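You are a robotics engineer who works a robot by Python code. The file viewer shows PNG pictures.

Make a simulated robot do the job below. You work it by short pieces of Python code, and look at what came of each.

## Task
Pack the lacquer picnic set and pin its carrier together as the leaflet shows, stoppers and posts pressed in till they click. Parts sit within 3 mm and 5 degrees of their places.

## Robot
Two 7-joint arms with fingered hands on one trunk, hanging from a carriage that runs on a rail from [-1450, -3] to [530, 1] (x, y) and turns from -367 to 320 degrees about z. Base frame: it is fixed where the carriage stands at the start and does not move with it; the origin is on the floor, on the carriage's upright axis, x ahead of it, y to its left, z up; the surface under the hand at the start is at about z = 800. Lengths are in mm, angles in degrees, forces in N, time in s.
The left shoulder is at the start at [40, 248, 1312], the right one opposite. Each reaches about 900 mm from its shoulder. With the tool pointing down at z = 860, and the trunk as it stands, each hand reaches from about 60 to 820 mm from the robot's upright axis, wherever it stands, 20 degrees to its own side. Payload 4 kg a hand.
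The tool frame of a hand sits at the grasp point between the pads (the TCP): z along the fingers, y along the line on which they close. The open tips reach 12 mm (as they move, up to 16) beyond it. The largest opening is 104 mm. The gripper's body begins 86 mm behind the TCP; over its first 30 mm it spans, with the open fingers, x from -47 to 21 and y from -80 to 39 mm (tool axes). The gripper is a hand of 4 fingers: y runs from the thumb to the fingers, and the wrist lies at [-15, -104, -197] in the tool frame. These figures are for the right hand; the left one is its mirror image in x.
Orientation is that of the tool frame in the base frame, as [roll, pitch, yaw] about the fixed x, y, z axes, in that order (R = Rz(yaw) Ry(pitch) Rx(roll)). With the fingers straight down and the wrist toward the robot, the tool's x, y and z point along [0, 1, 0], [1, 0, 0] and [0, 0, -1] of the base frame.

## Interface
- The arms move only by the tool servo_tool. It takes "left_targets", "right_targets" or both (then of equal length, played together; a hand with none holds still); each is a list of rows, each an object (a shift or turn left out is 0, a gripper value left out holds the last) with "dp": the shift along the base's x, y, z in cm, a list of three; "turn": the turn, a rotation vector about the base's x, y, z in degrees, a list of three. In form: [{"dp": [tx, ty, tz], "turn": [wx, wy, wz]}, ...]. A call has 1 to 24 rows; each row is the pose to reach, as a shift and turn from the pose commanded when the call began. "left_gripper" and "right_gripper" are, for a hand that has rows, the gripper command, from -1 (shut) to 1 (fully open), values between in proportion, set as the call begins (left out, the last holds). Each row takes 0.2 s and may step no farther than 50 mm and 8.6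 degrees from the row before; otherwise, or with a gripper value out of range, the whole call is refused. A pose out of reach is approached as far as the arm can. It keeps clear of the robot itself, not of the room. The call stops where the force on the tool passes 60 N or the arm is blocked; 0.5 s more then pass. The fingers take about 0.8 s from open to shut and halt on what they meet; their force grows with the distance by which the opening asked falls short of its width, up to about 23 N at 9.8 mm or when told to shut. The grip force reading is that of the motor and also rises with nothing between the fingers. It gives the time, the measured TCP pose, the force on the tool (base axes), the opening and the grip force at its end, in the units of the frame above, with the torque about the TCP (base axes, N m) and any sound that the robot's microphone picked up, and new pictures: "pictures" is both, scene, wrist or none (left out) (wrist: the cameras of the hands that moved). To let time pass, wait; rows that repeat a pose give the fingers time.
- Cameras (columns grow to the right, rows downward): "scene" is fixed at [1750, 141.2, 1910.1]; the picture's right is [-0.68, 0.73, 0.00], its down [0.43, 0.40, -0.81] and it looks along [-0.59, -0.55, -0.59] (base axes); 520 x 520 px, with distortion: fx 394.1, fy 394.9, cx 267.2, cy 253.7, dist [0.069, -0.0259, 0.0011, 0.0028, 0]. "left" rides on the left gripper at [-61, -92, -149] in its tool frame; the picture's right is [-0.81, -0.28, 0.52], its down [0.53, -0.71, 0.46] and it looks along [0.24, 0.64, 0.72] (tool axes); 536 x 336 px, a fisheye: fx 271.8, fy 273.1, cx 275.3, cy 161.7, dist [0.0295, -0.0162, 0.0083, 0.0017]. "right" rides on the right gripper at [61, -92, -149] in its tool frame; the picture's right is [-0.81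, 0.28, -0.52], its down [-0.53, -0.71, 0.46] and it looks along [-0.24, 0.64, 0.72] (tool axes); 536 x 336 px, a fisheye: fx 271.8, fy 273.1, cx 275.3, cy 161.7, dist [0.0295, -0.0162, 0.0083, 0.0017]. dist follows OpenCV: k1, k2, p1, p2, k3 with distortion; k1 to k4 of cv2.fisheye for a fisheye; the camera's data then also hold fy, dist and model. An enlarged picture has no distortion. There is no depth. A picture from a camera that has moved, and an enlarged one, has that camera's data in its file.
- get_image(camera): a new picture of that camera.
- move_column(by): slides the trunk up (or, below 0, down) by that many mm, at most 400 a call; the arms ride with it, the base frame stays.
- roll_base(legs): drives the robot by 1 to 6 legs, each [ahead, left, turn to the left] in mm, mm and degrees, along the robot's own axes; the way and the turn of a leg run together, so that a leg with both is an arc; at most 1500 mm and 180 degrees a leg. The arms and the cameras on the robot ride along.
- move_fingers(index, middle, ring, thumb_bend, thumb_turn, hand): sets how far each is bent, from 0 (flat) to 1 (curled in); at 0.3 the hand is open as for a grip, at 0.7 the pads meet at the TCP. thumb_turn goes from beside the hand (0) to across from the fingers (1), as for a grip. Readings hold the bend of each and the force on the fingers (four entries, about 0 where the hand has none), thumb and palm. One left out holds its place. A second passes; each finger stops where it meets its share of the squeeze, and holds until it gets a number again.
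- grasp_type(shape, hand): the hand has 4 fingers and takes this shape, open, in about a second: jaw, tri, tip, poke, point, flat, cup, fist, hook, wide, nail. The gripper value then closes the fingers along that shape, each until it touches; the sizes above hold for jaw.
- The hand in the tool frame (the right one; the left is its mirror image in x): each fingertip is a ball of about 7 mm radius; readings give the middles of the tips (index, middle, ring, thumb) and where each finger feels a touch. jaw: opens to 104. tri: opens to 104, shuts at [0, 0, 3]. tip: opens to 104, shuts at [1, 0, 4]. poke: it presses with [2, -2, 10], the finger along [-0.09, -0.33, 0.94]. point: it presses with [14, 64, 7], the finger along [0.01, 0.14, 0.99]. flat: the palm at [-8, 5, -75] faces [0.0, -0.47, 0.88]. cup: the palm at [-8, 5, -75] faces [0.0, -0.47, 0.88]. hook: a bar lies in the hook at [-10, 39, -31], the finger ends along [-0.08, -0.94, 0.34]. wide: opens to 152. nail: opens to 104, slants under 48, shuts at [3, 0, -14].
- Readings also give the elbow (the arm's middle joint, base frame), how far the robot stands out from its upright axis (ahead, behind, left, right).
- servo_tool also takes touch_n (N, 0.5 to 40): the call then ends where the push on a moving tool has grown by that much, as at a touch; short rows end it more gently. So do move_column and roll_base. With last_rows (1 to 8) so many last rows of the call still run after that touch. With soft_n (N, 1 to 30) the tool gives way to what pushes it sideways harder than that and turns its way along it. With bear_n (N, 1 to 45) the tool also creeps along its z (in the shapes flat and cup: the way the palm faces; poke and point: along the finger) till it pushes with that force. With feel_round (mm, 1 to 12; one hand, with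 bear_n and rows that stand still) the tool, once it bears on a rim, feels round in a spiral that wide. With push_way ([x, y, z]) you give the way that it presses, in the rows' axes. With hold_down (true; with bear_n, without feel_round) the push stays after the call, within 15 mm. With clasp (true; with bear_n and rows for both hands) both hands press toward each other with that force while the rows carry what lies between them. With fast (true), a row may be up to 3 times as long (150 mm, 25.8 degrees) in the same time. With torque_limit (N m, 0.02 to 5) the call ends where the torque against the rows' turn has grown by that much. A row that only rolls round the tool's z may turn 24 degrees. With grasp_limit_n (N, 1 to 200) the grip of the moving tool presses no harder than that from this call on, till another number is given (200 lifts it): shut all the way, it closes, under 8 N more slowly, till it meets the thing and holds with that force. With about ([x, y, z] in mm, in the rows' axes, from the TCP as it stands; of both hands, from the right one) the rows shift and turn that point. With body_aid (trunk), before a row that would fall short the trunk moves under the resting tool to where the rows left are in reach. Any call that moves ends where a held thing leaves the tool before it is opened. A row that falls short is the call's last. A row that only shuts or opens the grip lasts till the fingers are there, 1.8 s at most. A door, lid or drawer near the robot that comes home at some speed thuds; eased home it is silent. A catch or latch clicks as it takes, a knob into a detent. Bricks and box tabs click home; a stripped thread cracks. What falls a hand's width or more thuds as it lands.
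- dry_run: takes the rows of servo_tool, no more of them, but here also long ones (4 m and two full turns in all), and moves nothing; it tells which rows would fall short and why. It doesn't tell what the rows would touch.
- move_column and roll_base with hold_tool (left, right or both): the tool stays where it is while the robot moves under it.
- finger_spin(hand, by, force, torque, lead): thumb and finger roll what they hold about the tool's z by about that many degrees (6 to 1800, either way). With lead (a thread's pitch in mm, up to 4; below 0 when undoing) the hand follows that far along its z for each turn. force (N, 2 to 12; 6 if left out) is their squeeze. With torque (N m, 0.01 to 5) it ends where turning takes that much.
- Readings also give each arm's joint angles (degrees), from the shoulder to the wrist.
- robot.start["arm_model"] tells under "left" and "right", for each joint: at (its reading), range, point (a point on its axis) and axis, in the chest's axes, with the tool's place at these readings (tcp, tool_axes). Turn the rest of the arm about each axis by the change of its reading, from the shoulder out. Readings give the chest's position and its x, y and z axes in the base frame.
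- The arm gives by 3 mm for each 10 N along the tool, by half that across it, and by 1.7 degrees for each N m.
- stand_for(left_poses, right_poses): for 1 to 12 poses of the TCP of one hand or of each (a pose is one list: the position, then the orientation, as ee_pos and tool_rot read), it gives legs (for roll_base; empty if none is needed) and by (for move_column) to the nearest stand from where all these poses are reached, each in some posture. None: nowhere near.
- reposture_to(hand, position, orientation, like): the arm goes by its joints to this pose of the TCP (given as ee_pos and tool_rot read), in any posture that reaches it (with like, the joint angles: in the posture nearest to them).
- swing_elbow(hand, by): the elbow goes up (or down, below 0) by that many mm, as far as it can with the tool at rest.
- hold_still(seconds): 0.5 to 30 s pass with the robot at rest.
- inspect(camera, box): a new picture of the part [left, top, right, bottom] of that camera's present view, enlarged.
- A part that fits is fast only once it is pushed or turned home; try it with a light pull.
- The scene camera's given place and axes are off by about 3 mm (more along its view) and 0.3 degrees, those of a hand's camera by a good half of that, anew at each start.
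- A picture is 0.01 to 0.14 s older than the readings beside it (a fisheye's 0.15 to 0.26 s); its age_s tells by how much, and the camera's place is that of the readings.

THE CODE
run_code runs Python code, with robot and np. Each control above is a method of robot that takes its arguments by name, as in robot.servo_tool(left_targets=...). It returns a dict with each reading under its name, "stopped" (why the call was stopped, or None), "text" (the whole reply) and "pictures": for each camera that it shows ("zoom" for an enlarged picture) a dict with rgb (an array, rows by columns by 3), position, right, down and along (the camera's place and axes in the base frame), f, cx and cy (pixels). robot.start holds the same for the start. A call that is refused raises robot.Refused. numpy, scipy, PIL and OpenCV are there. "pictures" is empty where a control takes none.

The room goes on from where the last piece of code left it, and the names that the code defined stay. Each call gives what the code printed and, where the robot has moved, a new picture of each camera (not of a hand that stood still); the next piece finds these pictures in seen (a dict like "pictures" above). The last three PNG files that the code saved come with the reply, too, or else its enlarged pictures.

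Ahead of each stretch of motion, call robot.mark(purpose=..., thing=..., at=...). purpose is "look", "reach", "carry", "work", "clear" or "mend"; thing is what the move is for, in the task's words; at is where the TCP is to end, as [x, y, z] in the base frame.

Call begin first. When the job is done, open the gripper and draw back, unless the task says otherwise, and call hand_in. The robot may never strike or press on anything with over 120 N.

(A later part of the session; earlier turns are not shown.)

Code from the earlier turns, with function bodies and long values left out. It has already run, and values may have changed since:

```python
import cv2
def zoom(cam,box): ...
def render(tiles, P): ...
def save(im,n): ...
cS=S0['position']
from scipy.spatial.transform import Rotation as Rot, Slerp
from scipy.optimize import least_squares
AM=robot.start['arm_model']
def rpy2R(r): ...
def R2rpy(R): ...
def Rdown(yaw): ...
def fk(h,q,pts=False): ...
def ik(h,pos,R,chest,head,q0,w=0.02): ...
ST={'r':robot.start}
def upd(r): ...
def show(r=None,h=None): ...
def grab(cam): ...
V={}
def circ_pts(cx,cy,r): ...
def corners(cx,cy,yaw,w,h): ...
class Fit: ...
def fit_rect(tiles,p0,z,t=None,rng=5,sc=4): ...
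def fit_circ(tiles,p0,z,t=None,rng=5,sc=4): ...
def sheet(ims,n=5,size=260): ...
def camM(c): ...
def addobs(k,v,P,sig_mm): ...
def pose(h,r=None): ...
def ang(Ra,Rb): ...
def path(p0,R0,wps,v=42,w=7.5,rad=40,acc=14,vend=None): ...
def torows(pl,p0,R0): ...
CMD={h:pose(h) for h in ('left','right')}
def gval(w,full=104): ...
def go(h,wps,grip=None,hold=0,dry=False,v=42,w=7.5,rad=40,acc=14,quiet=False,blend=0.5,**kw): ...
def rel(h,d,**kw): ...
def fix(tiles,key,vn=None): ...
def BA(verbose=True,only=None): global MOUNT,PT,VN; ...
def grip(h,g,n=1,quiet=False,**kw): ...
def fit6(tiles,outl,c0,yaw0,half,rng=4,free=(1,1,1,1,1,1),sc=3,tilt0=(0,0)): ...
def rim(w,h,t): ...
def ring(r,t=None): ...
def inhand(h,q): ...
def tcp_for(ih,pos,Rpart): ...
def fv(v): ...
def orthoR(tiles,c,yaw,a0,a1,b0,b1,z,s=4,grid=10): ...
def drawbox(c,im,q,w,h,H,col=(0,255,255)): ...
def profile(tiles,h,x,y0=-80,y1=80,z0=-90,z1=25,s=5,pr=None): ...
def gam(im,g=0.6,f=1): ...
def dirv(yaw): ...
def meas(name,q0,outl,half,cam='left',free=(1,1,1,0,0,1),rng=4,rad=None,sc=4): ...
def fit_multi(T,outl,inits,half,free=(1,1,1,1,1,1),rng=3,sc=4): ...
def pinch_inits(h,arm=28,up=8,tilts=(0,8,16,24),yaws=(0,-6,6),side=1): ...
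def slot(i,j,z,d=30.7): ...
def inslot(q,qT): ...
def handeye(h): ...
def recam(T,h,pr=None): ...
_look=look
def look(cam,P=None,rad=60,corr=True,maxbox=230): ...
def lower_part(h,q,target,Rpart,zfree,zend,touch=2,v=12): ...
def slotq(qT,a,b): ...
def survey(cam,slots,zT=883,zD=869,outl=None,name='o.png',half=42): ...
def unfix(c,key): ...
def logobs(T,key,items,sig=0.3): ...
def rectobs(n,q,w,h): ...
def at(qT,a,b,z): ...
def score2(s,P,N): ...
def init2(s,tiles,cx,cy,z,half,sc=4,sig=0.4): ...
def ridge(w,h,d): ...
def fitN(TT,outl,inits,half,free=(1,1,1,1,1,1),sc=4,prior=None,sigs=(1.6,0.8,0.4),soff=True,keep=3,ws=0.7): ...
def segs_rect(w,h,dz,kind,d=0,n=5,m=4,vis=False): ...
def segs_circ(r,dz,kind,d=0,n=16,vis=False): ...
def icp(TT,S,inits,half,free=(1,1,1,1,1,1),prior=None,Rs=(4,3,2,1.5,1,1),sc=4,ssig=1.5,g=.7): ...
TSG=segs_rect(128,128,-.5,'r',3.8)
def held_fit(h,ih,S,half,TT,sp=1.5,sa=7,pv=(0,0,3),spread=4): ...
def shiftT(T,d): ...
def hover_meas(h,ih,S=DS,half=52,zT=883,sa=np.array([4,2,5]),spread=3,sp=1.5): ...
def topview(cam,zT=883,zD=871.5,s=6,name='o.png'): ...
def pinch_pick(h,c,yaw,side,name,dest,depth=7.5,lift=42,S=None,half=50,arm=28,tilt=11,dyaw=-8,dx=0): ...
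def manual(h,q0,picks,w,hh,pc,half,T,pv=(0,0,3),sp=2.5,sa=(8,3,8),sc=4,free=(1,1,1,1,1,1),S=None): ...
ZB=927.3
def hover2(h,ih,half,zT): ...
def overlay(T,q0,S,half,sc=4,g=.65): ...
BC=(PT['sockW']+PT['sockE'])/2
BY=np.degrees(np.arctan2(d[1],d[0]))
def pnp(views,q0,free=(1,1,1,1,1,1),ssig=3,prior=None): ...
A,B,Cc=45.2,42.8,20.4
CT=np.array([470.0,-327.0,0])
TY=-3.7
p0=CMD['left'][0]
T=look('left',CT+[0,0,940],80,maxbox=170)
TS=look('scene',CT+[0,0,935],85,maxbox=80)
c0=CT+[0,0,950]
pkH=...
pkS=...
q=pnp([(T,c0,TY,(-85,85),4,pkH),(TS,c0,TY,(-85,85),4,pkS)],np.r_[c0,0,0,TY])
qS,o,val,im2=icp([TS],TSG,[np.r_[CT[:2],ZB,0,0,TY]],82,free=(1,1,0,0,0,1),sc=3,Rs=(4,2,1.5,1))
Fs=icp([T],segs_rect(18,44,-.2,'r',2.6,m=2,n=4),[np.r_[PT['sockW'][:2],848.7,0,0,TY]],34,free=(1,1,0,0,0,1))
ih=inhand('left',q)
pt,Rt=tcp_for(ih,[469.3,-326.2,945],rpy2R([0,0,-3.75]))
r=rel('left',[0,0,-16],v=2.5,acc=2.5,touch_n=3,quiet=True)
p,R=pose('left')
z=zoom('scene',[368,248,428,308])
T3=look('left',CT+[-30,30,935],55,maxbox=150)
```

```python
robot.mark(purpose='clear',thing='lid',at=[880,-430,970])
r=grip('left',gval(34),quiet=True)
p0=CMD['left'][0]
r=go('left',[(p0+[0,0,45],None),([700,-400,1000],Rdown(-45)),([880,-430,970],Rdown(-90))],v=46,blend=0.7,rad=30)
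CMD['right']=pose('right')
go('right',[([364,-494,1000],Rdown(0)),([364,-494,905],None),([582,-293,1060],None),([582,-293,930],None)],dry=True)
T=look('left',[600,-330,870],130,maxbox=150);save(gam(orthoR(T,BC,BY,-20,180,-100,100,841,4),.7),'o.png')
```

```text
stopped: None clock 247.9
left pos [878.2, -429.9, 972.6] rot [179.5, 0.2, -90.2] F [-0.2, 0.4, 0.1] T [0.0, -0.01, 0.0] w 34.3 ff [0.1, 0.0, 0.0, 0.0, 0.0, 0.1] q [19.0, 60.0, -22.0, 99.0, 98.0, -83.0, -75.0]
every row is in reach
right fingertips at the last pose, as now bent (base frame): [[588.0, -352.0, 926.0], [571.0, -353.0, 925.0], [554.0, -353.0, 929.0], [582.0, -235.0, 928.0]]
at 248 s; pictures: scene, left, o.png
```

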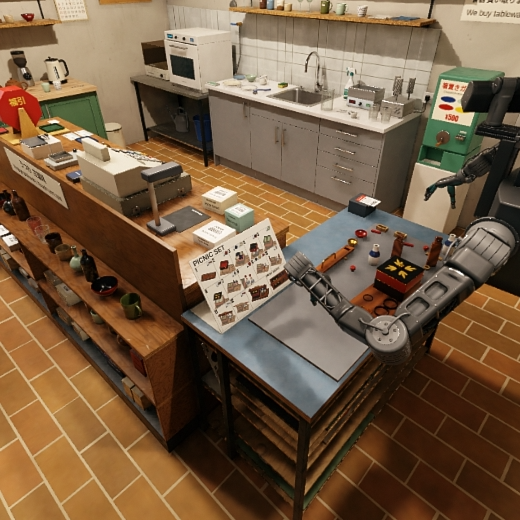

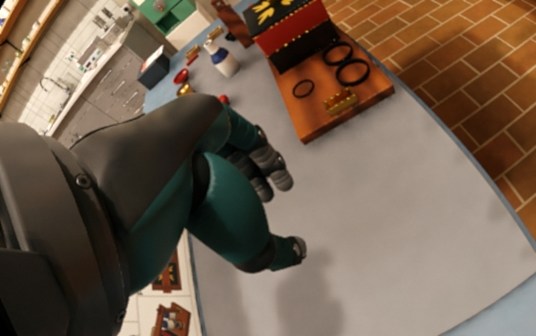

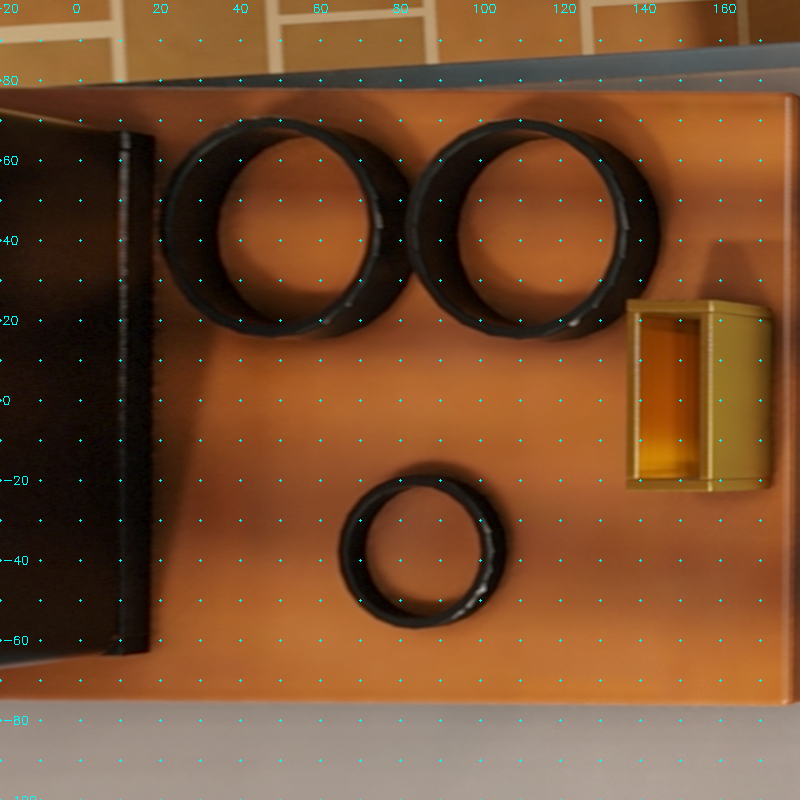

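```python
def B(a,b,z): P=BC+a*dirv(BY)+b*dirv(BY+90);P[2]=z;return P
robot.mark(purpose='reach',thing='bottle',at=[364.4,-494.4,904])
r=upd(robot.grasp_type(shape='tri',hand='right'))
r=go('right',[([340,-485,1030],Rdown(0)),([364.4,-494.4,945],None)],grip=gval(40),hold=2,blend=0.7,rad=50);print(r['right_fingertips'],r['right_elbow'])
MS=segs_circ(9.75,0,'r',3.2,n=12)
def circ_meas(h,P,S,half,scene=True,free=(1,1,0,0,0,0),name='f.png',sc=6,Rs=(4,3,2,1.5,1)):
    T=look(h,P,half*.9);TT=[T]
    q,o,val,im=icp([T],S,[np.r_[P,0,0,0]],half,free=free,sc=sc,Rs=Rs);print(h,np.round(q[:3],2),val);ims=[im]
    if scene:
        TS=look('scene',P,half);qs,o,val,im=icp([TS],S,[np.r_[P,0,0,0]],half,free=free,sc=sc,Rs=Rs);print('scene',np.round(qs[:3],2),val);ims.append(im)
    save(np.hstack(ims),name);return q,T
q,T=circ_meas('right',[364.4,-494.4,913.5],MS,32)
z=fix([zoom('scene',[360,238,392,270])],'S')[0]
def vplane(T,P,half_w,z0,z1,s=5,grid=10):
    C=T[0]['position'];d=np.array(P[:2])-C[:2];d/=np.linalg.norm(d);t=np.array([d[1],-d[0],0])
    U,Z=np.meshgrid(np.arange(-half_w,half_w,1/s),np.arange(z1,z0,-1/s));W=np.r_[P[:2],0]+U[...,None]*t+Z[...,None]*np.array([0,0,1.])
    im=gam(render(T,W),.7).copy()
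    for gz in range(int(np.ceil(z0/grid)*grid),int(z1),grid):
        cv2.putText(im,str(gz),(1,int((z1-gz)*s)+4),0,0.38,(0,255,255),1)
        for gu in range(-int(half_w//grid)*grid,int(half_w),grid): cv2.circle(im,(int((gu+half_w)*s),int((z1-gz)*s)),1,(0,255,255),-1)
    return im
S0f=fv('S0')
save(np.hstack([vplane(S0f,[364.4,-494.4],35,790,930),vplane(S0f,[475.5,-530],25,790,930),vplane(S0f,PT['gold'],35,790,930),vplane(S0f,PT['red'],40,790,930)]),'v.png')
```

```text
stopped: None clock 251.7
right pos [361.6, -494.2, 944.4] rot [179.9, 0.0, 0.1] F [-0.6, -0.6, -0.3] T [-0.01, 0.0, 0.01] w 40.5 ff [0.0, 0.0, 0.0, 0.0, 0.1, 0.0] q [-66.0, 144.0, 33.0, 121.0, 34.0, -49.0, 116.0]
[[8.9, 27.4, 3.5], [-9.2, 26.8, 3.6], [-25.7, -6.8, -55.1], [0.3, -27.4, 3.0]] [115.5, -318.2, 1394.5]
right [ 363.44 -493.98  913.5 ] [9.2]
scene [ 366.16 -493.85  913.5 ] [6.2]
at 252 s; pictures: scene, right, f.png, v.png
```

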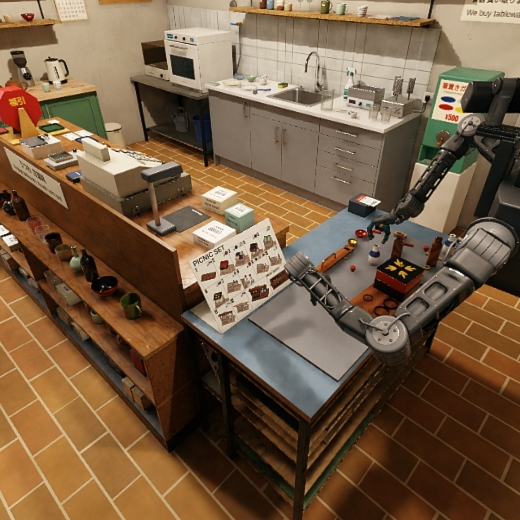

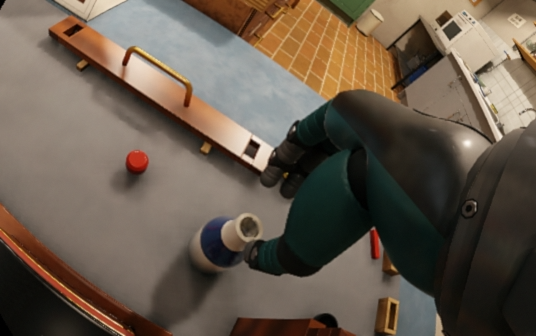

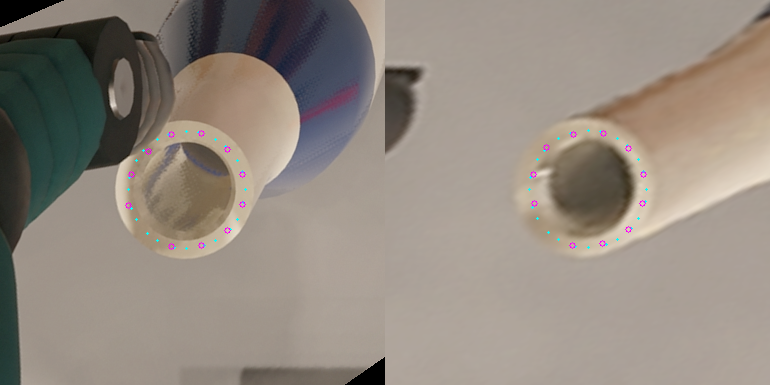

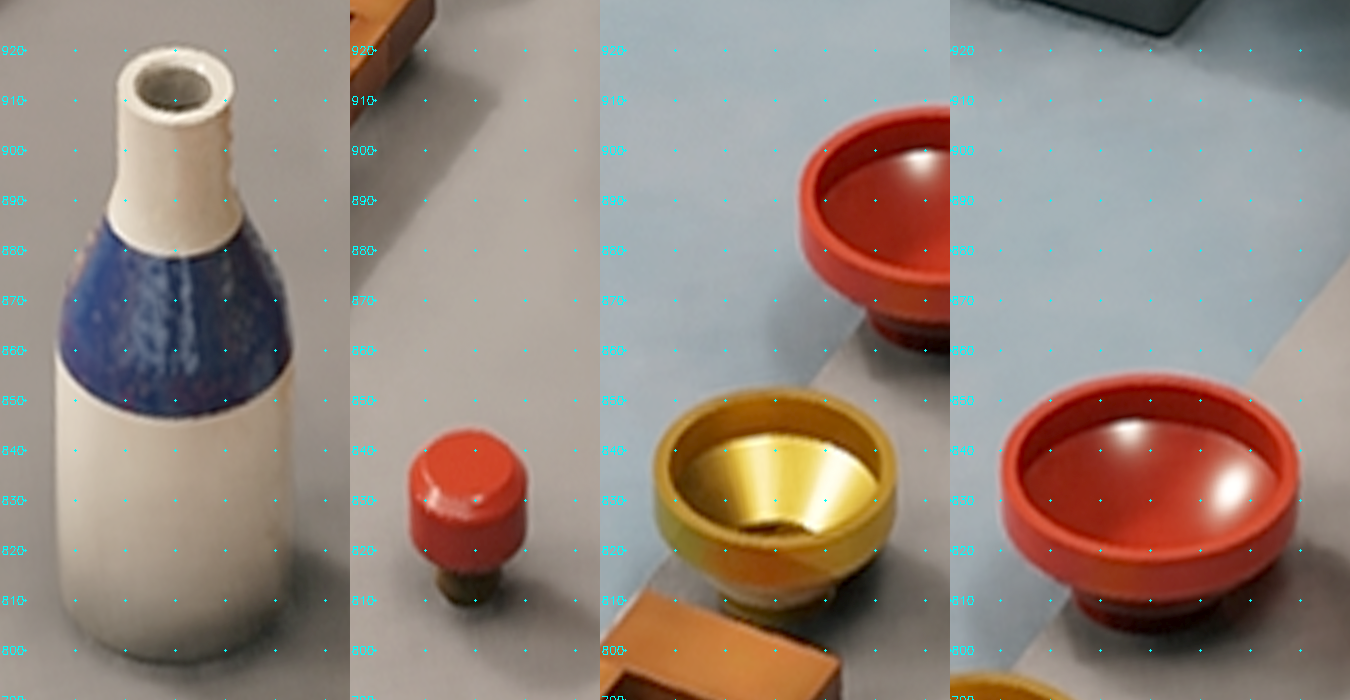

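```python
go('right',[([363.5,-494,904],None),([363.5,-494,965],None),([590,-470,965],None),(B(42.4,42.1,965),None),(B(42.4,42.1,926),None)],dry=True)
go('right',[([363.5,-494,1000],None),(B(104,42.1,1000),None),(B(104,42.1,926),None)],dry=True)
ch=np.array(r['chest position']);qn=r['right_joint angles']
for p in ([363.5,-494,904],[590,-470,965],B(42.4,42.1,926),B(104,42.1,926),[60,-284,904]):
    for q0 in (qn,[10,20,-40,110,0,-70,30]):
        qq,e=ik('right',p,Rdown(0),ch,-87.8,q0);print(np.round(p),np.round(qq),round(e,1),np.round(fk('right',qq,True)[2][3]))
```

```text
right hand would fall short: row 1, 2, 4, 5, 6, 7, 8, 9, 10, 11, 12, 13, 14 (row 1: joint 1, 2 at its end (1 is at the shoulder); short by 5.0 mm and 0.0 degrees; another posture of the arm reaches the last pose; with body_aid the robot looks for a place from which the rows are in reach)
right fingertips at the last pose, as now bent (base frame): [[593.0, -321.0, 922.0], [575.0, -321.0, 922.0], [559.0, -287.0, 981.0], [583.0, -266.0, 923.0]]
right hand would fall short: row 5, 6, 7, 8, 9, 10, 11, 12, 13 (row 5: joint 1, 2 at its end (1 is at the shoulder); short by 36.0 mm and 0.0 degrees; another posture of the arm reaches the last pose; with body_aid the robot looks for a place from which the rows are in reach)
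right fingertips at the last pose, as now bent (base frame): [[654.0, -325.0, 922.0], [636.0, -325.0, 922.0], [620.0, -291.0, 981.0], [645.0, -270.0, 923.0]]
[ 364. -494.  904.] [-66. 147.  27. 120.  28. -44. 124.] 23.5 [ 307. -413.   89.]
[ 364. -494.  904.] [  5.  26. -26. 117.   5. -78.  36.] 0.0 [  94. -380. -293.]
[ 590 -470  965] [-66. 147.  50. 127.  47. -53. 113.] 133.5 [ 308. -405.   98.]
[ 590 -470  965] [ 19.  -3. -46. 106. -16. -95.  44.] 0.0 [ 163. -212. -300.]
[ 582. -293.  926.] [-66. 147.  45. 144.  40. -59. 127.] 155.8 [ 308. -407.   96.]
[ 582. -293.  926.] [ -4.   5. -61. 125. -34. -98.  52.] 0.0 [  30. -251. -326.]
[ 643. -297.  926.] [-66. 147.  49. 144.  42. -57. 126.] 198.4 [ 308. -405.   98.]
[ 643. -297.  926.] [ -0.  -4. -65. 114. -36. -99.  55.] 0.0 [  53. -200. -322.]
[  60 -284  904] [-41. 133. -44. 130. -52. -45. 172.] 0.0 [ 193. -499.  141.]
[  60 -284  904] [-45.  15.  43. 130.  50. -63. -20.] 0.0 [-163. -350. -234.]
at 252 s; pictures: scene
```

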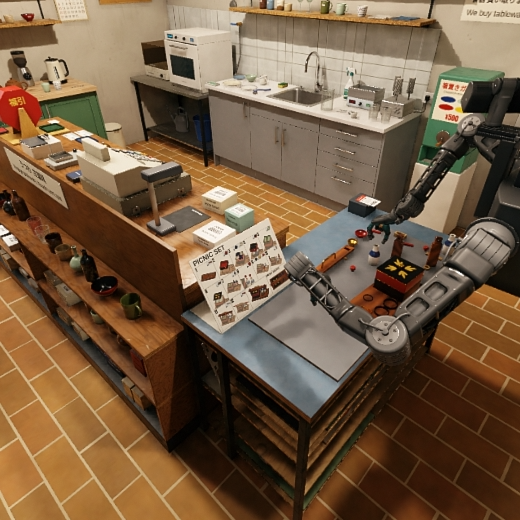

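```python
r=upd(robot.swing_elbow(hand='right',by=-320));show(r,'right');print(r['right_elbow']);CMD['right']=pose('right')
go('right',[([363.5,-494,904],None),([363.5,-494,965],None),([590,-470,965],None),(B(42.4,42.1,965),None),(B(42.4,42.1,926),None)],dry=True)
```

```text
stopped: None clock 252.2
right pos [361.5, -494.1, 944.5] rot [179.9, 0.0, 0.1] F [-0.1, 0.3, -0.3] T [-0.01, 0.0, 0.01] w 40.5 ff [0.0, 0.0, 0.1, 0.1, 0.1, 0.0] q [-66.0, 144.0, 33.0, 121.0, 34.0, -49.0, 116.0]
[115.5, -318.2, 1394.5]
right hand would fall short: row 1, 2, 4, 5, 6, 7, 8, 9, 10, 11, 12, 13, 14 (row 1: joint 1, 2 at its end (1 is at the shoulder); short by 5.0 mm and 0.0 degrees; another posture of the arm reaches the last pose; with body_aid the robot looks for a place from which the rows are in reach)
right fingertips at the last pose, as now bent (base frame): [[593.0, -321.0, 922.0], [575.0, -321.0, 922.0], [559.0, -287.0, 981.0], [584.0, -266.0, 923.0]]
at 252 s; pictures: scene
```

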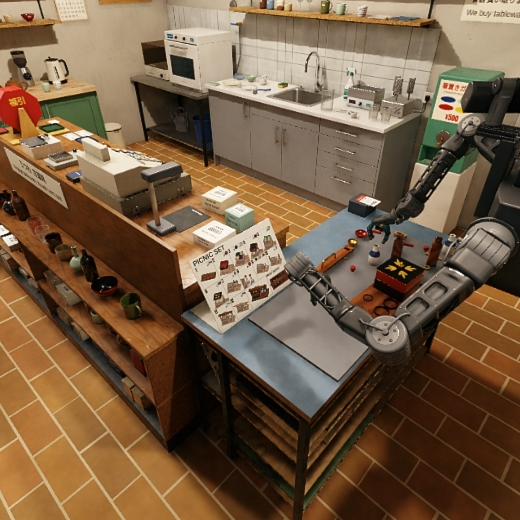

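```python
Rc=rpy2R([0,0,-87.8])
for p1,p2 in (([350,-490,1060],[364,-494,1050]),([300,-470,1080],[364,-494,1050])):
    q1,e1=ik('right',p1,Rdown(0),ch,-87.8,qn);q2,e2=ik('right',p2,Rdown(0),ch,-87.8,[5,30,-26,125,5,-90,36]);print(np.round(q1),e1.round(1),np.round(q2),e2.round(1))
    for t in np.linspace(0,1,9):
        T_,R_,P_=fk('right',q1+(q2-q1)*t,True);print('  ',np.round(Rc@T_+ch),np.round(Rc@R_[:,2],2),'wrist',np.round(Rc@P_[5]+ch),'elbow',np.round(Rc@P_[3]+ch))
go('right',[([350,-490,1060],None)],dry=True)
```

```text
[-45. 138.  31. 130.  54. -48. 101.] 0.0 [  19.   25.  -22.  128.   14. -102.   34.] 0.0
   [ 350. -490. 1060.] [ 0. -0. -1.] wrist [ 335. -386. 1257.] elbow [  85. -256. 1470.]
   [ 249. -519. 1092.] [-0.09 -0.11 -0.99] wrist [ 265. -393. 1276.] elbow [  25. -199. 1447.]
   [ 167. -519. 1103.] [-0.15 -0.14 -0.98] wrist [ 209. -387. 1279.] elbow [ -18. -145. 1401.]
   [ 116. -504. 1090.] [-0.18 -0.13 -0.98] wrist [ 173. -377. 1266.] elbow [ -40. -104. 1336.]
   [ 103. -488. 1063.] [-0.17 -0.08 -0.98] wrist [ 162. -370. 1243.] elbow [ -40.  -81. 1260.]
   [ 128. -481. 1033.] [-0.13 -0.04 -0.99] wrist [ 178. -371. 1221.] elbow [ -17.  -80. 1183.]
   [ 186. -484. 1014.] [-0.07 -0.   -1.  ] wrist [ 218. -379. 1210.] elbow [  26.  -99. 1114.]
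   [ 269. -491. 1018.] [-0.03  0.01 -1.  ] wrist [ 278. -388. 1217.] elbow [  86. -135. 1064.]
   [ 364. -494. 1050.] [ 0. -0. -1.] wrist [ 349. -390. 1247.] elbow [ 160. -178. 1037.]
[-32. 132.  19. 135.  55. -44.  95.] 0.0 [  19.   25.  -22.  128.   14. -102.   34.] 0.0
   [ 300. -470. 1080.] [-0. -0. -1.] wrist [ 285. -366. 1277.] elbow [  52. -202. 1486.]
   [ 233. -491. 1098.] [-0.05 -0.09 -0.99] wrist [ 238. -368. 1285.] elbow [   3. -157. 1444.]
   [ 181. -496. 1099.] [-0.09 -0.14 -0.99] wrist [ 202. -365. 1279.] elbow [ -29. -120. 1386.]
   [ 150. -493. 1086.] [-0.11 -0.14 -0.98] wrist [ 182. -362. 1264.] elbow [ -42.  -95. 1316.]
   [ 147. -489. 1063.] [-0.1  -0.12 -0.99] wrist [ 182. -363. 1244.] elbow [ -36.  -85. 1242.]
   [ 170. -488. 1040.] [-0.08 -0.08 -0.99] wrist [ 200. -368. 1226.] elbow [ -10.  -91. 1171.]
   [ 218. -491. 1026.] [-0.05 -0.04 -1.  ] wrist [ 237. -378. 1218.] elbow [  33. -111. 1109.]
   [ 285. -495. 1028.] [-0.02 -0.01 -1.  ] wrist [ 288. -387. 1224.] elbow [  91. -142. 1063.]
   [ 364. -494. 1050.] [ 0. -0. -1.] wrist [ 349. -390. 1247.] elbow [ 160. -178. 1037.]
every row is in reach
right fingertips at the last pose, as now bent (base frame): [[362.0, -518.0, 1056.0], [344.0, -518.0, 1056.0], [328.0, -484.0, 1115.0], [352.0, -463.0, 1057.0]]
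at 252 s; pictures: scene
```

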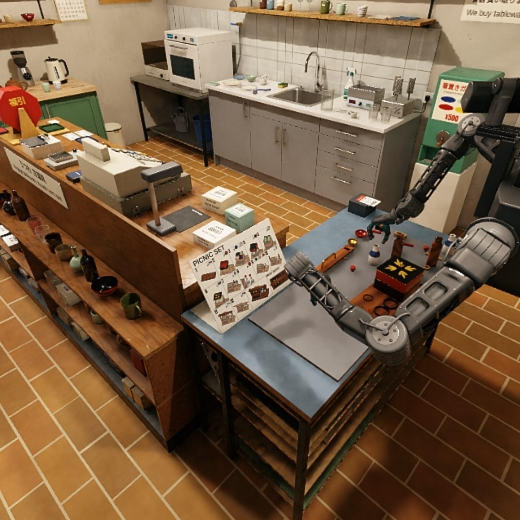

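```python
robot.mark(purpose='mend',thing='bottle',at=[364,-494,1030])
r=go('right',[([355,-492,1010],None),([300,-470,1075],None)],blend=0.7,quiet=True)
try:
    r=upd(robot.reposture_to(hand='right',position=[364,-494,1030],orientation=[180,0,0],like=[16,25,-23,127,12,-98,34]));show(r,'right');print(r['right_elbow'])
except robot.Refused as e: print(e)
CMD['right']=pose('right')
go('right',[([363.5,-494,904],None),([363.5,-494,965],None),([590,-470,965],None),(B(42.4,42.1,965),None),(B(42.4,42.1,926),None)],dry=True)
```

```text
stopped: None clock 257.5
right pos [363.8, -494.4, 1030.3] rot [179.9, 0.1, -0.2] F [-0.3, 0.2, -0.4] T [-0.01, -0.01, 0.0] w 40.5 ff [0.1, 0.0, 0.0, 0.0, 0.1, 0.0] q [24.0, 38.0, -33.0, 127.0, 22.0, -94.0, 48.0]
[98.5, -186.9, 1079.6]
every row is in reach
right fingertips at the last pose, as now bent (base frame): [[591.0, -319.0, 922.0], [573.0, -319.0, 922.0], [557.0, -285.0, 981.0], [582.0, -264.0, 923.0]]
at 258 s; pictures: scene, right
```

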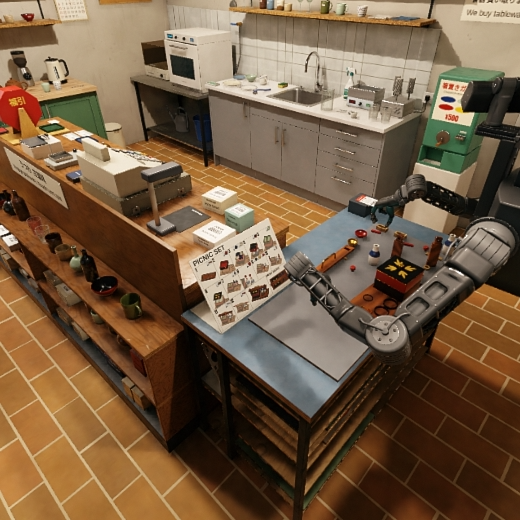

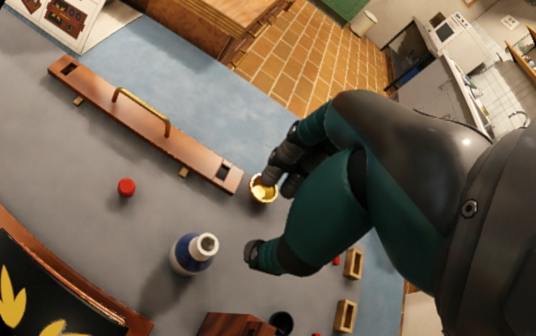

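```python
V['R5']=grab('right')
robot.mark(purpose='reach',thing='bottle',at=[363.8,-494.2,906.5])
r=go('right',[([363.8,-494.2,932],Rdown(0))],hold=2,blend=0.7);print(r['right_elbow'])
q,T=circ_meas('right',[364,-494.2,913.5],MS,26,scene=False);logobs(T,'R',{'bot1':q})
r=go('right',[([q[0],q[1],906.5],None)],v=14,acc=7,blend=0.7);print(r['right_elbow'])
if np.linalg.norm(r['right_force'])<2.5: r=grip('right',-1,grasp_limit_n=16)
```

```text
stopped: None clock 259.0
right pos [361.2, -494.6, 931.3] rot [179.9, 0.1, 0.3] F [0.2, 0.2, 0.0] T [0.01, 0.02, 0.0] w 40.5 ff [0.0, 0.1, 0.0, 0.1, 0.0, 0.0] q [16.0, 39.0, -37.0, 120.0, 14.0, -80.0, 49.0]
[97.9, -147.9, 1065.8]
right [ 364.64 -493.46  913.5 ] [7.9]
stopped: None clock 260.1
right pos [365.5, -493.9, 906.3] rot [179.9, 0.1, 0.3] F [0.1, -0.2, -0.1] T [0.0, 0.0, -0.02] w 40.5 ff [0.0, 0.0, 0.1, 0.0, 0.1, 0.0] q [14.0, 38.0, -38.0, 117.0, 11.0, -76.0, 49.0]
[99.6, -146.4, 1058.3]
stopped: None clock 261.6
right pos [365.3, -493.5, 906.6] rot [179.8, 0.1, 0.3] F [-0.4, -0.5, -0.1] T [-0.01, -0.01, 0.01] w 14.3 ff [3.5, 3.9, 0.1, 0.0, 6.3, 0.0] q [14.0, 38.0, -38.0, 117.0, 11.0, -76.0, 49.0]
right_touch [[5.7, 8.8, 4.1], [-7.0, 9.5, 4.5], None, [-0.9, -10.9, 3.8]]
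 tips [[8.9, 12.5, 4.6], [-9.0, 14.6, 4.1], [-24.8, -6.9, -56.9], [0.0, -15.2, 2.4]] gf 11.5
at 262 s; pictures: scene, right, f.png
```

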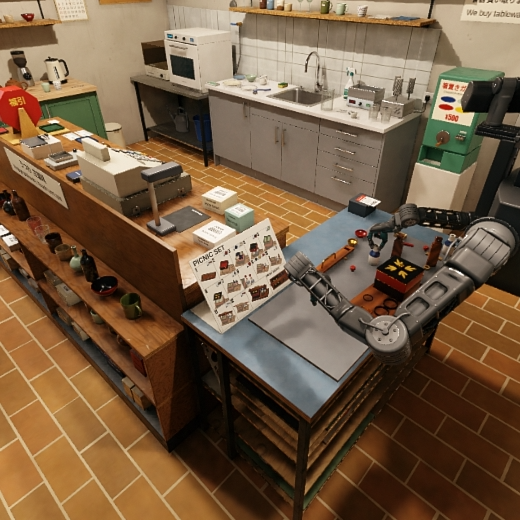

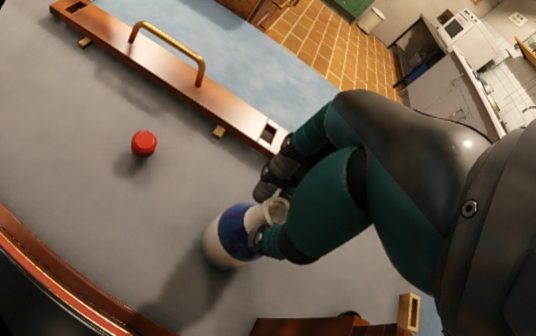

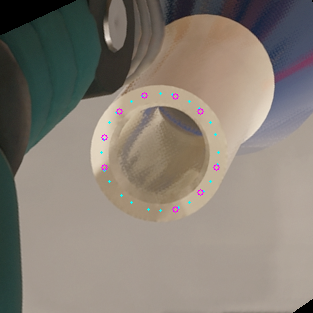

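```python
R1=B(42.4,42.1,0);R2=B(104,42.1,0)
robot.mark(purpose='carry',thing='bottle',at=[float(R1[0]),float(R1[1]),927.5])
p0=CMD['right'][0]
r=go('right',[(p0+[0,0,55],None),([598,-480,962],None),(R1+[8,-30,962],None),(R1+[0,0,945],None)],v=34,acc=8,hold=3,blend=0.7,rad=60);print(r['right_mean force'],r['right_fingertips'],r['right_elbow'])
T=look('right',R1+[0,0,870],50,maxbox=150);TS=look('scene',R1+[0,0,880],60,maxbox=80);TL=fix(_look('left',R1+[0,0,880],60,False,maxbox=100),'L')
save(np.hstack([vplane(TS,R1,45,815,965,4),vplane(TL,R1,45,815,965,4),vplane(T,R1,45,815,965,4)]),'v.png')
save(gam(orthoR(T,R1,BY,-60,100,-60,50,841,5),.6),'o.png')
```

```text
stopped: None clock 265.7
right pos [583.7, -290.3, 943.5] rot [179.9, 0.1, 0.3] F [-0.2, 0.4, -0.4] T [0.01, -0.04, -0.01] w 12.2 ff [7.3, 11.2, 0.0, 0.0, 12.5, 0.0] q [16.0, 12.0, -73.0, 126.0, -18.0, -109.0, 69.0]
right_touch [[4.1, 6.9, 3.4], [-7.7, 10.8, 4.3], None, [-2.2, -9.0, 3.2]]
[-0.12, 0.22, -1.0] [[7.5, 9.2, 3.2], [-9.0, 14.6, 4.1], [-24.4, -4.2, -66.1], [0.3, -13.9, 2.8]] [246.7, -145.8, 1001.6]
at 266 s; pictures: scene, right, v.png, o.png
```

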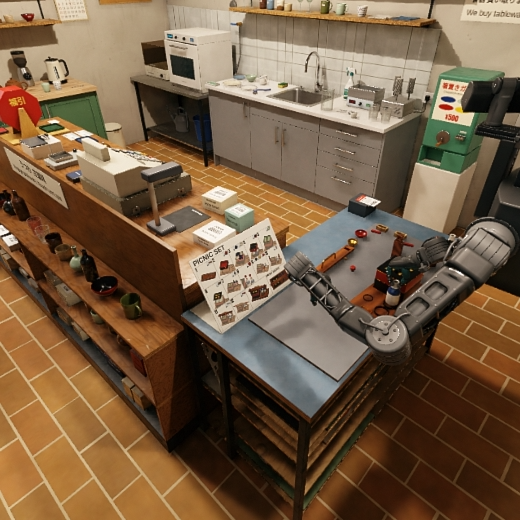

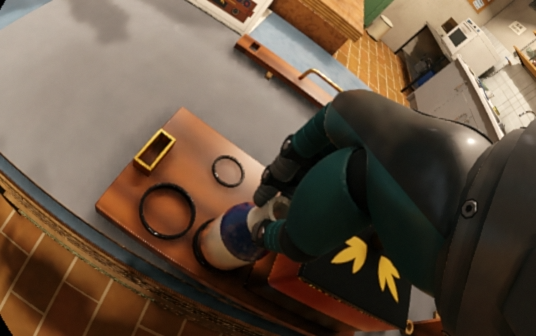

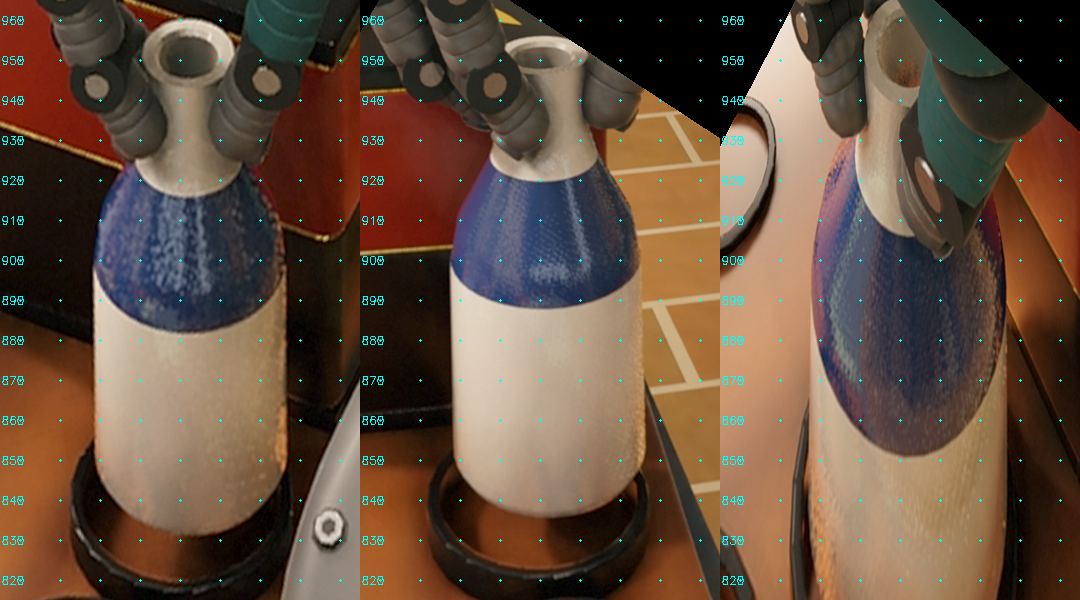

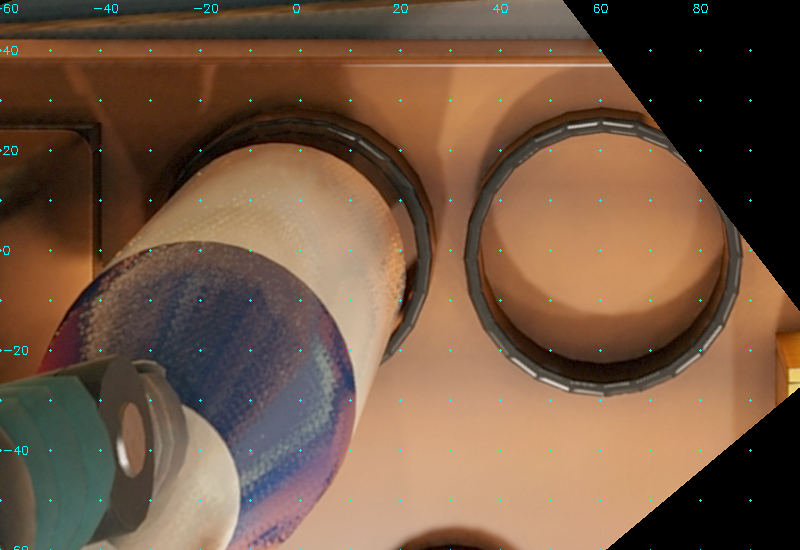

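```python
def settle(h,d,dz,touch=3,v=2.5,pre=0):
    p=CMD[h][0]+np.r_[d,-pre]
    r=go(h,[(p,None)],v=3,acc=3,blend=0.0,quiet=True)
    r=rel(h,[0,0,-dz],v=v,acc=v,touch_n=touch,quiet=True);show(r,h);return r
r=settle('right',[-1.1,-2.65],20,pre=3)
TS=look('scene',R1+[0,0,880],60,maxbox=80);TL=fix(_look('left',R1+[0,0,880],60,False,maxbox=100),'L');T=look('right',R1+[0,0,870],50,maxbox=150)
save(np.hstack([vplane(TS,R1,45,815,965,4),vplane(TL,R1,45,815,965,4),vplane(T,R1,45,815,965,4)]),'v.png')
```

```text
stopped: stopped in row 9 (right hand): the force on the tool changed by as much as was asked; the commanded pose now lies on the row's line, as far along as the tool got clock 268.9
right pos [582.8, -294.2, 925.8] rot [-180.0, 0.2, 0.2] F [-0.1, 0.3, 0.6] T [0.04, -0.02, -0.02] w 12.6 ff [5.7, 12.0, 0.0, 0.0, 14.0, 0.0] q [15.0, 13.0, -73.0, 124.0, -19.0, -106.0, 70.0]
right_touch [[3.5, 6.6, 2.8], [-7.5, 11.1, 2.9], None, [-1.6, -9.3, 2.6]]
at 269 s; pictures: scene, right, v.png
```

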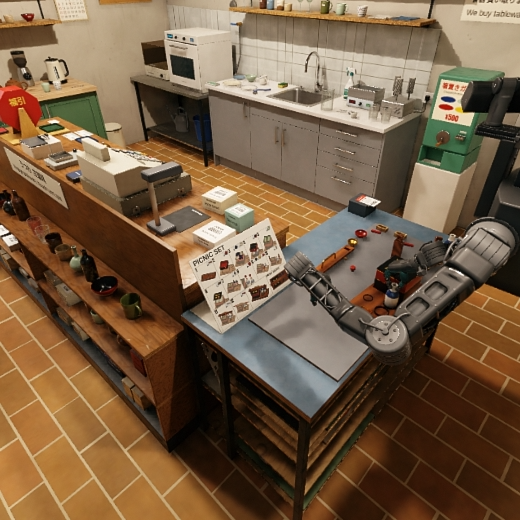

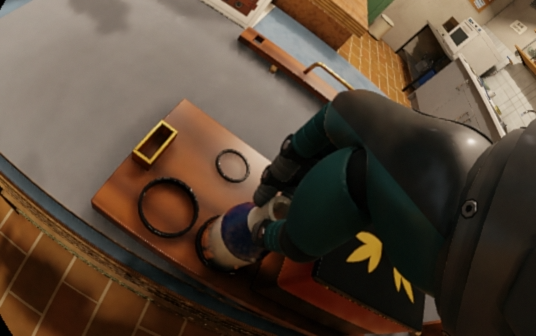

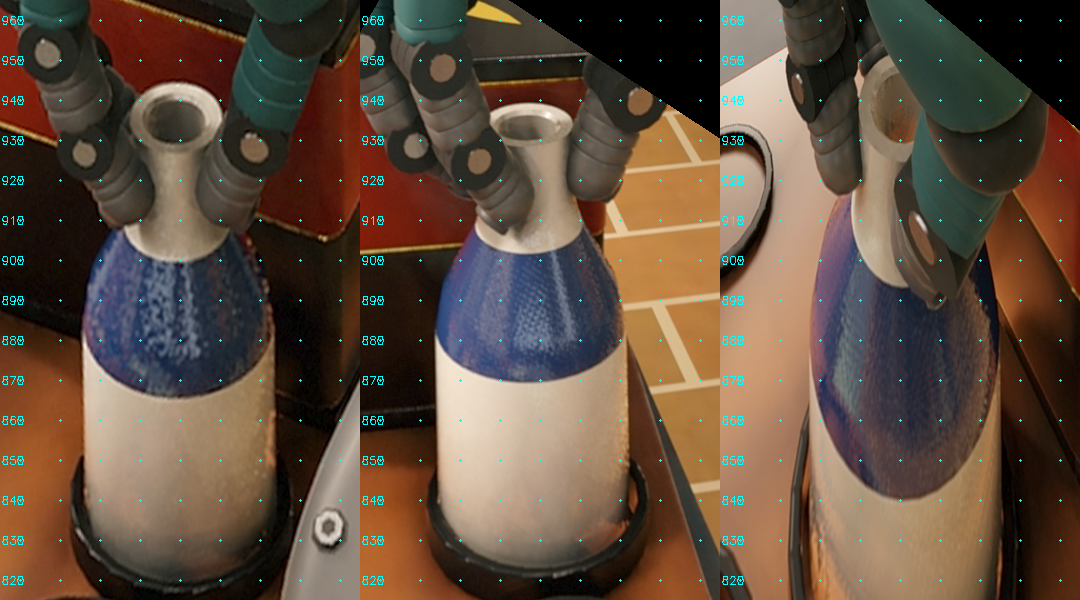

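```python
robot.mark(purpose='clear',thing='bottle',at=[570,-294,1000])
r=grip('right',gval(38),quiet=True)
p0=CMD['right'][0]
wp=[(p0+[0,0,50],None),([540,-310,1015],None),([90,-300,1020],None),([60,-284,935],None)]
go('right',wp+[([60,-284,905],None)],dry=True)
robot.mark(purpose='reach',thing='bottle',at=[60,-284,906.5])
r=go('right',wp,v=46,hold=2,blend=0.7,rad=45);print(r['right_elbow'])
q,T=circ_meas('right',[60,-284,913.5],MS,26,scene=False);logobs(T,'R',{'bot2':q})
```

```text
right hand would fall short: row 5, 6, 7, 8, 9, 10, 11, 12, 13, 14, 15, 16, 17, 18 (row 5: joint 4, 6 at its end (1 is at the shoulder); short by 15.0 mm and 0.0 degrees; another posture of the arm reaches the last pose; with body_aid the robot looks for a place from which the rows are in reach)
right fingertips at the last pose, as now bent (base frame): [[68.0, -310.0, 900.0], [51.0, -310.0, 900.0], [34.0, -277.0, 960.0], [59.0, -257.0, 901.0]]
!! short by [431.8 -26.1  79.4] 0.1
stopped: None clock 271.9
right pos [491.8, -310.1, 1014.4] rot [-180.0, 0.1, 0.2] F [0.5, 1.0, -0.1] T [-0.01, 0.05, -0.01] w 38.7 ff [0.0, 0.1, 0.1, 0.0, 0.0, 0.0] q [10.0, 19.0, -56.0, 144.0, -14.0, -114.0, 53.0]
[203.0, -121.8, 1003.4]
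cam differs from CMD [ 2.6  1.7 -0.3] 0.32
Traceback (most recent call last):
  File "code101", line 8, in <module>
    q,T=circ_meas('right',[60,-284,913.5],MS,26,scene=False);logobs(T,'R',{'bot2':q})
        ~~~~~~~~~^^^^^^^^^^^^^^^^^^^^^^^^^^^^^^^^^^^^^^^^^^^
  File "code93", line 8, in circ_meas
    q,o,val,im=icp([T],S,[np.r_[P,0,0,0]],half,free=free,sc=sc,Rs=Rs);print(h,np.round(q[:3],2),val);ims=[im]
               ~~~^^^^^^^^^^^^^^^^^^^^^^^^^^^^^^^^^^^^^^^^^^^^^^^^^^^
  File "code52", line 65, in icp
    out.sort(key=lambda a:-a[0]);val,q,o,ob,d=out[0];ims=[gam(F.im,g).copy() for F in Fs];M=rpy2R(q[3:])
                                              ~~~^^^
IndexError: list index out of range
at 272 s; pictures: scene, right, 843_zoom.png
```

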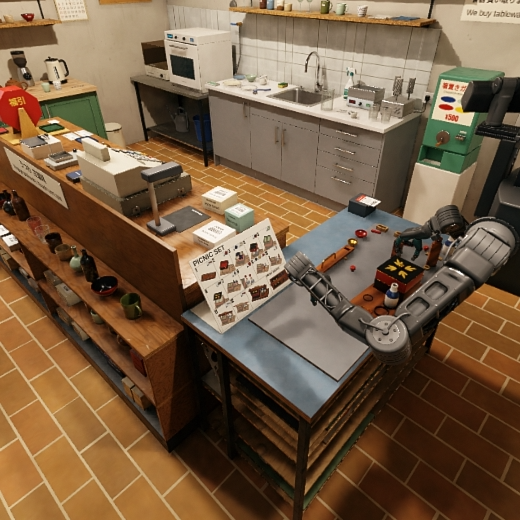

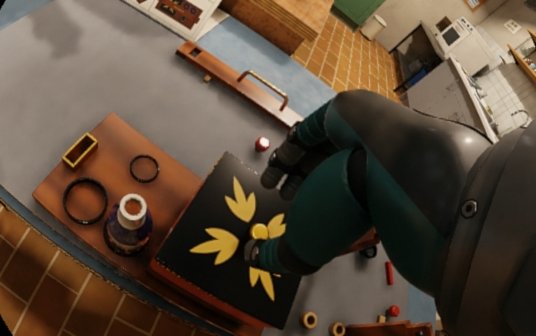

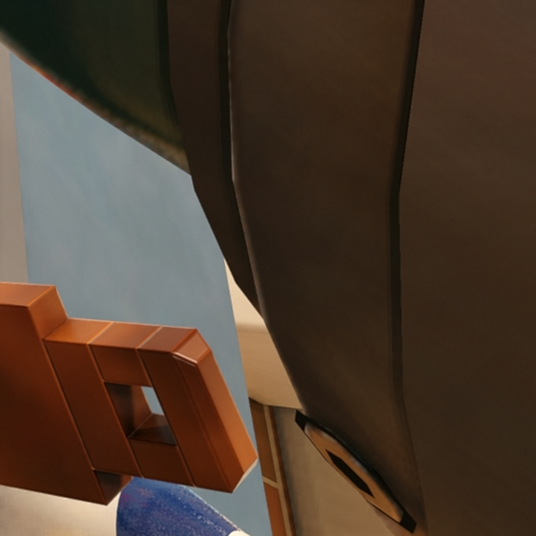

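```python
qn=ST['r']['right_joint angles'];ch=np.array(ST['r']['chest position']);print(ch)
tests={'cross':([300,-310,1020],0),'crossS':([300,-450,1020],0),'bot2':([60,-284,906],0),'bot2up':([60,-284,1000],0),'ring2':(B(104,42,926),0),'ring2up':(B(104,42,1000),0),'stop2':([107,-363,830],0),'red':([210,-656,832],0),'pin2':([120,-612,815],0),'pin2b':([120,-612,815],-80),'pin1b':([118,-445,815],-70),'post2':([205,-290,950],30),'post2up':([205,-290,1000],30),'sockW':(B(-150,0,1000),-4),'sockW90':(B(-150,0,1000),-94),'sockW+90':(B(-150,0,1000),86),'sockE':(B(150,0,1000),-4),'sockE90':(B(150,0,1000),86),'beam':(B(0,0,1030),-4)}
rg=np.array(AM['right']['range'])
for k,(p,y) in tests.items():
    s=k.ljust(9)
    for dz in (0,60,110,160):
        qq,e=ik('right',p,Rdown(y),ch+[0,0,dz],-87.8,[10,30,-35,110,5,-70,35]);m=np.minimum(qq-rg[:,0],rg[:,1]-qq)
        s+=' | e%3.0f m%3.0f(j%d) el%5.0f'%(e,m.min(),m.argmin()+1,fk('right',qq,True)[2][3][2]+ch[2]+dz)
    print(s)
```

```text
[ 528.6    1.3 1312. ]
cross     | e 77 m  0(j4) el 1250 | e 46 m  0(j4) el 1285 | e 10 m  0(j4) el 1301 | e  0 m  6(j4) el 1259
crossS    | e  0 m  8(j4) el 1062 | e  0 m 13(j4) el 1121 | e  0 m 18(j4) el 1169 | e  0 m 24(j4) el 1215
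bot2      | e  0 m 14(j4) el 1093 | e  0 m 22(j4) el 1420 | e  0 m 30(j4) el 1428 | e  0 m 38(j4) el 1426
bot2up    | e  0 m  5(j4) el 1050 | e  0 m 10(j4) el 1137 | e  0 m 16(j4) el 1211 | e  0 m 23(j4) el 1516
ring2     | e  0 m 15(j6) el  990 | e  0 m 23(j2) el 1047 | e  0 m 24(j2) el 1097 | e  0 m 23(j2) el 1147
ring2up   | e  0 m  3(j6) el  999 | e  0 m 13(j6) el 1051 | e  0 m 20(j6) el 1098 | e  0 m 23(j2) el 1147
stop2     | e  0 m 26(j4) el 1299 | e  0 m 27(j1) el 1201 | e  0 m 35(j1) el 1238 | e  0 m 43(j1) el 1260
red       | e  0 m 54(j2) el 1070 | e  0 m 51(j2) el 1124 | e  0 m 45(j4) el 1174 | e  0 m 19(j4) el 1240
pin2      | e  0 m 64(j2) el 1080 | e  0 m 60(j2) el 1130 | e  0 m 47(j4) el 1174 | e  0 m 23(j4) el 1227
pin2b     | e  0 m 29(j6) el 1060 | e  0 m 39(j6) el 1126 | e  0 m 23(j4) el 1199 | e 23 m  8(j4) el 1258
pin1b     | e  0 m 27(j6) el 1012 | e  0 m 34(j6) el 1072 | e  0 m 41(j6) el 1120 | e  0 m 45(j2) el 1169
post2     | e  0 m  0(j4) el 1092 | e  0 m  8(j4) el 1412 | e  0 m 15(j4) el 1419 | e  0 m 23(j4) el 1414
post2up   | e 22 m  0(j4) el 1065 | e  0 m  1(j4) el 1158 | e  0 m  8(j4) el 1462 | e  0 m 15(j4) el 1469
sockW     | e 38 m  0(j4) el 1093 | e  6 m  0(j4) el 1105 | e  0 m  5(j4) el 1151 | e  0 m 13(j4) el 1200
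sockW90   | e 36 m  0(j6) el 1026 | e  7 m  0(j2) el 1083 | e  0 m  0(j6) el 1121 | e  0 m  0(j6) el 1158
sockW+90  | e  0 m  7(j4) el 1090 | e  0 m 12(j4) el 1161 | e  0 m 18(j4) el 1210 | e  0 m 24(j4) el 1251
sockE     | e  0 m  0(j6) el 1105 | e  0 m 12(j2) el 1067 | e  0 m 14(j2) el 1111 | e  0 m 15(j2) el 1158
sockE90   | e  0 m 28(j2) el 1042 | e  0 m 30(j2) el 1090 | e  0 m 31(j2) el 1132 | e  0 m 31(j2) el 1177
beam      | e  0 m  0(j6) el 1164 | e  0 m  9(j6) el 1049 | e  0 m 18(j6) el 1099 | e  0 m 24(j4) el 1149
at 272 s; pictures: none, as the robot has not moved
```

```python
qL=ST['r']['left_joint angles'];print(qL,ST['r']['left_elbow'])
targets=[B(a,b,z) for a,b,z in ((150,0,850),(150,0,980),(104,42,840),(104,42,950),(42,42,950),(73,-40,840),(-150,0,980),(190,0,970))]
def segdist(p,q,a,b):
    ts=np.linspace(0,1,25);P=p+(q-p)*ts[:,None];d=(b-a)/np.linalg.norm(b-a);return np.min(np.linalg.norm(np.cross(P-a,d),axis=1))
for p,y in (([878,-430,972],-90),([878,-430,1097],-90),([900,-400,900],-90),([900,-120,900],-60),([950,-200,880],-70),([850,-60,900],-45)):
    qq,e=ik('left',p,Rdown(y),ch+[0,0,125],-87.8,qL);T_,R_,P_=fk('left',qq,True);W=[Rc@x+ch+[0,0,125] for x in (P_[1],P_[3],P_[5],T_)]
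    print(p,y,np.round(qq),round(e),'elbow',np.round(W[1]),[round(min(segdist(W[i],W[i+1],cS,t) for i in range(3))) for t in targets])
```

```text
[19.1, 60.5, -22.3, 99.0, 98.3, -83.3, -74.5] [1057.0, -102.7, 1158.5]
[878, -430, 972] -90 [ 16.  52. -28.  86.  91. -76. -86.] 0 elbow [1029. -103. 1242.] [32, 35, 19, 36, 51, 2, 71, 13]
[878, -430, 1097] -90 [ 19.  61. -22.  99.  98. -83. -74.] 0 elbow [1058. -100. 1286.] [56, 5, 36, 12, 38, 29, 61, 23]
[900, -400, 900] -90 [ 11.  50. -29.  79.  92. -71. -96.] 0 elbow [1021.  -87. 1227.] [7, 64, 6, 56, 68, 28, 83, 43]
[900, -120, 900] -60 [-29.  95. -53. 117.  50.  14. -19.] 0 elbow [1104.  -34. 1430.] [108, 108, 72, 74, 60, 107, 57, 119]
[950, -200, 880] -70 [-45.  43.  15. 101.  89. -61. -96.] 0 elbow [1000.  123. 1253.] [97, 166, 92, 147, 164, 130, 179, 149]
[850, -60, 900] -45 [-26.  90. -68. 123.  96.  28. -63.] 0 elbow [1102.  -15. 1407.] [143, 127, 115, 96, 80, 132, 82, 140]
at 272 s; pictures: none, as the robot has not moved
```

```python
def dry(h,wps,**kw):
    p0,R0=CMD[h];pl=path(p0,R0,wps,**kw);k=int(np.ceil(len(pl)/24));pl=pl[::-1][::k][::-1]
    t=robot.dry_run(**{h+'_targets':torows(pl,p0,R0)})['text'];ok=t.startswith('every row')
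    if not ok: print(h,t.split('\n')[0])
    return ok
def go2(wl,wr,hold=2,v=46,rad=45,blend=0.7,**kw):
    P={'left':path(*CMD['left'],wl,v=v,rad=rad),'right':path(*CMD['right'],wr,v=v,rad=rad)};n=max(map(len,P.values()))+hold
    for h in P: P[h]+=[P[h][-1]]*(n-len(P[h]))
    k=int(np.ceil(n/np.ceil(n/24)))
    for i in range(0,n,k):
        r=upd(robot.servo_tool(**{h+'_targets':torows(P[h][i:i+k],*CMD[h]) for h in P},**kw));kw={a:b for a,b in kw.items() if 'gripper' not in a};bad=False
        for h in P:
            t=P[h][i:i+k][-1];pm,Rm=pose(h);e=pm-t[0]
            if r['stopped'] or np.linalg.norm(e)>6: CMD[h]=(pm,Rm);bad=True;print('!!',h,np.round(e,1))
            else: CMD[h]=(t[0]+blend*e,Rot.from_rotvec(blend*Rot.from_matrix(Rm@t[1].T).as_rotvec()).as_matrix()@t[1])
        if bad: break
    show(r);return r
robot.mark(purpose='reach',thing='bottle',at=[60,-284,906.5])
r=upd(robot.move_column(by=125));CMD={h:pose(h) for h in CMD};print(r['chest position'],CMD['right'][0],CMD['left'][0])
wr=[([420,-430,1060],None),([230,-430,1020],None),([70,-310,1000],None),([60,-284,935],None)];wl=[([930,-260,960],Rdown(-65)),([950,-190,900],Rdown(-55))]
if dry('right',wr+[([60,-284,905],None)]) and dry('left',wl):
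    r=go2(wl,wr);print(r['right_elbow'],r['left_elbow'])
    q,T=circ_meas('right',[60,-284,913.5],MS,26,scene=False);logobs(T,'R',{'bot2':q})
```

```text
[527.1, 0.7, 1435.9] [ 491.2 -310.7 1139.6] [ 877.2 -429.2 1095.8]
stopped: None clock 278.1
left pos [951.1, -188.8, 900.2] rot [-179.8, -0.3, -55.1] F [0.2, -0.4, 0.5] T [0.01, 0.03, 0.03] w 34.3 ff [0.0, 0.1, 0.0, 0.0, 0.1, 0.0] q [-56.0, 43.0, 21.0, 109.0, 91.0, -49.0, -85.0]
right pos [58.0, -286.2, 934.2] rot [179.9, 0.2, 0.2] F [-0.7, 0.3, 0.4] T [0.02, 0.03, 0.01] w 38.7 ff [0.0, 0.1, 0.0, 0.0, 0.0, 0.0] q [-55.0, 34.0, 27.0, 117.0, 47.0, -34.0, -5.0]
[82.0, 145.4, 1262.2] [998.8, 153.3, 1285.3]
right [  59.91 -282.9   913.5 ] [4.3]
at 278 s; pictures: scene, right, left, f.png
```

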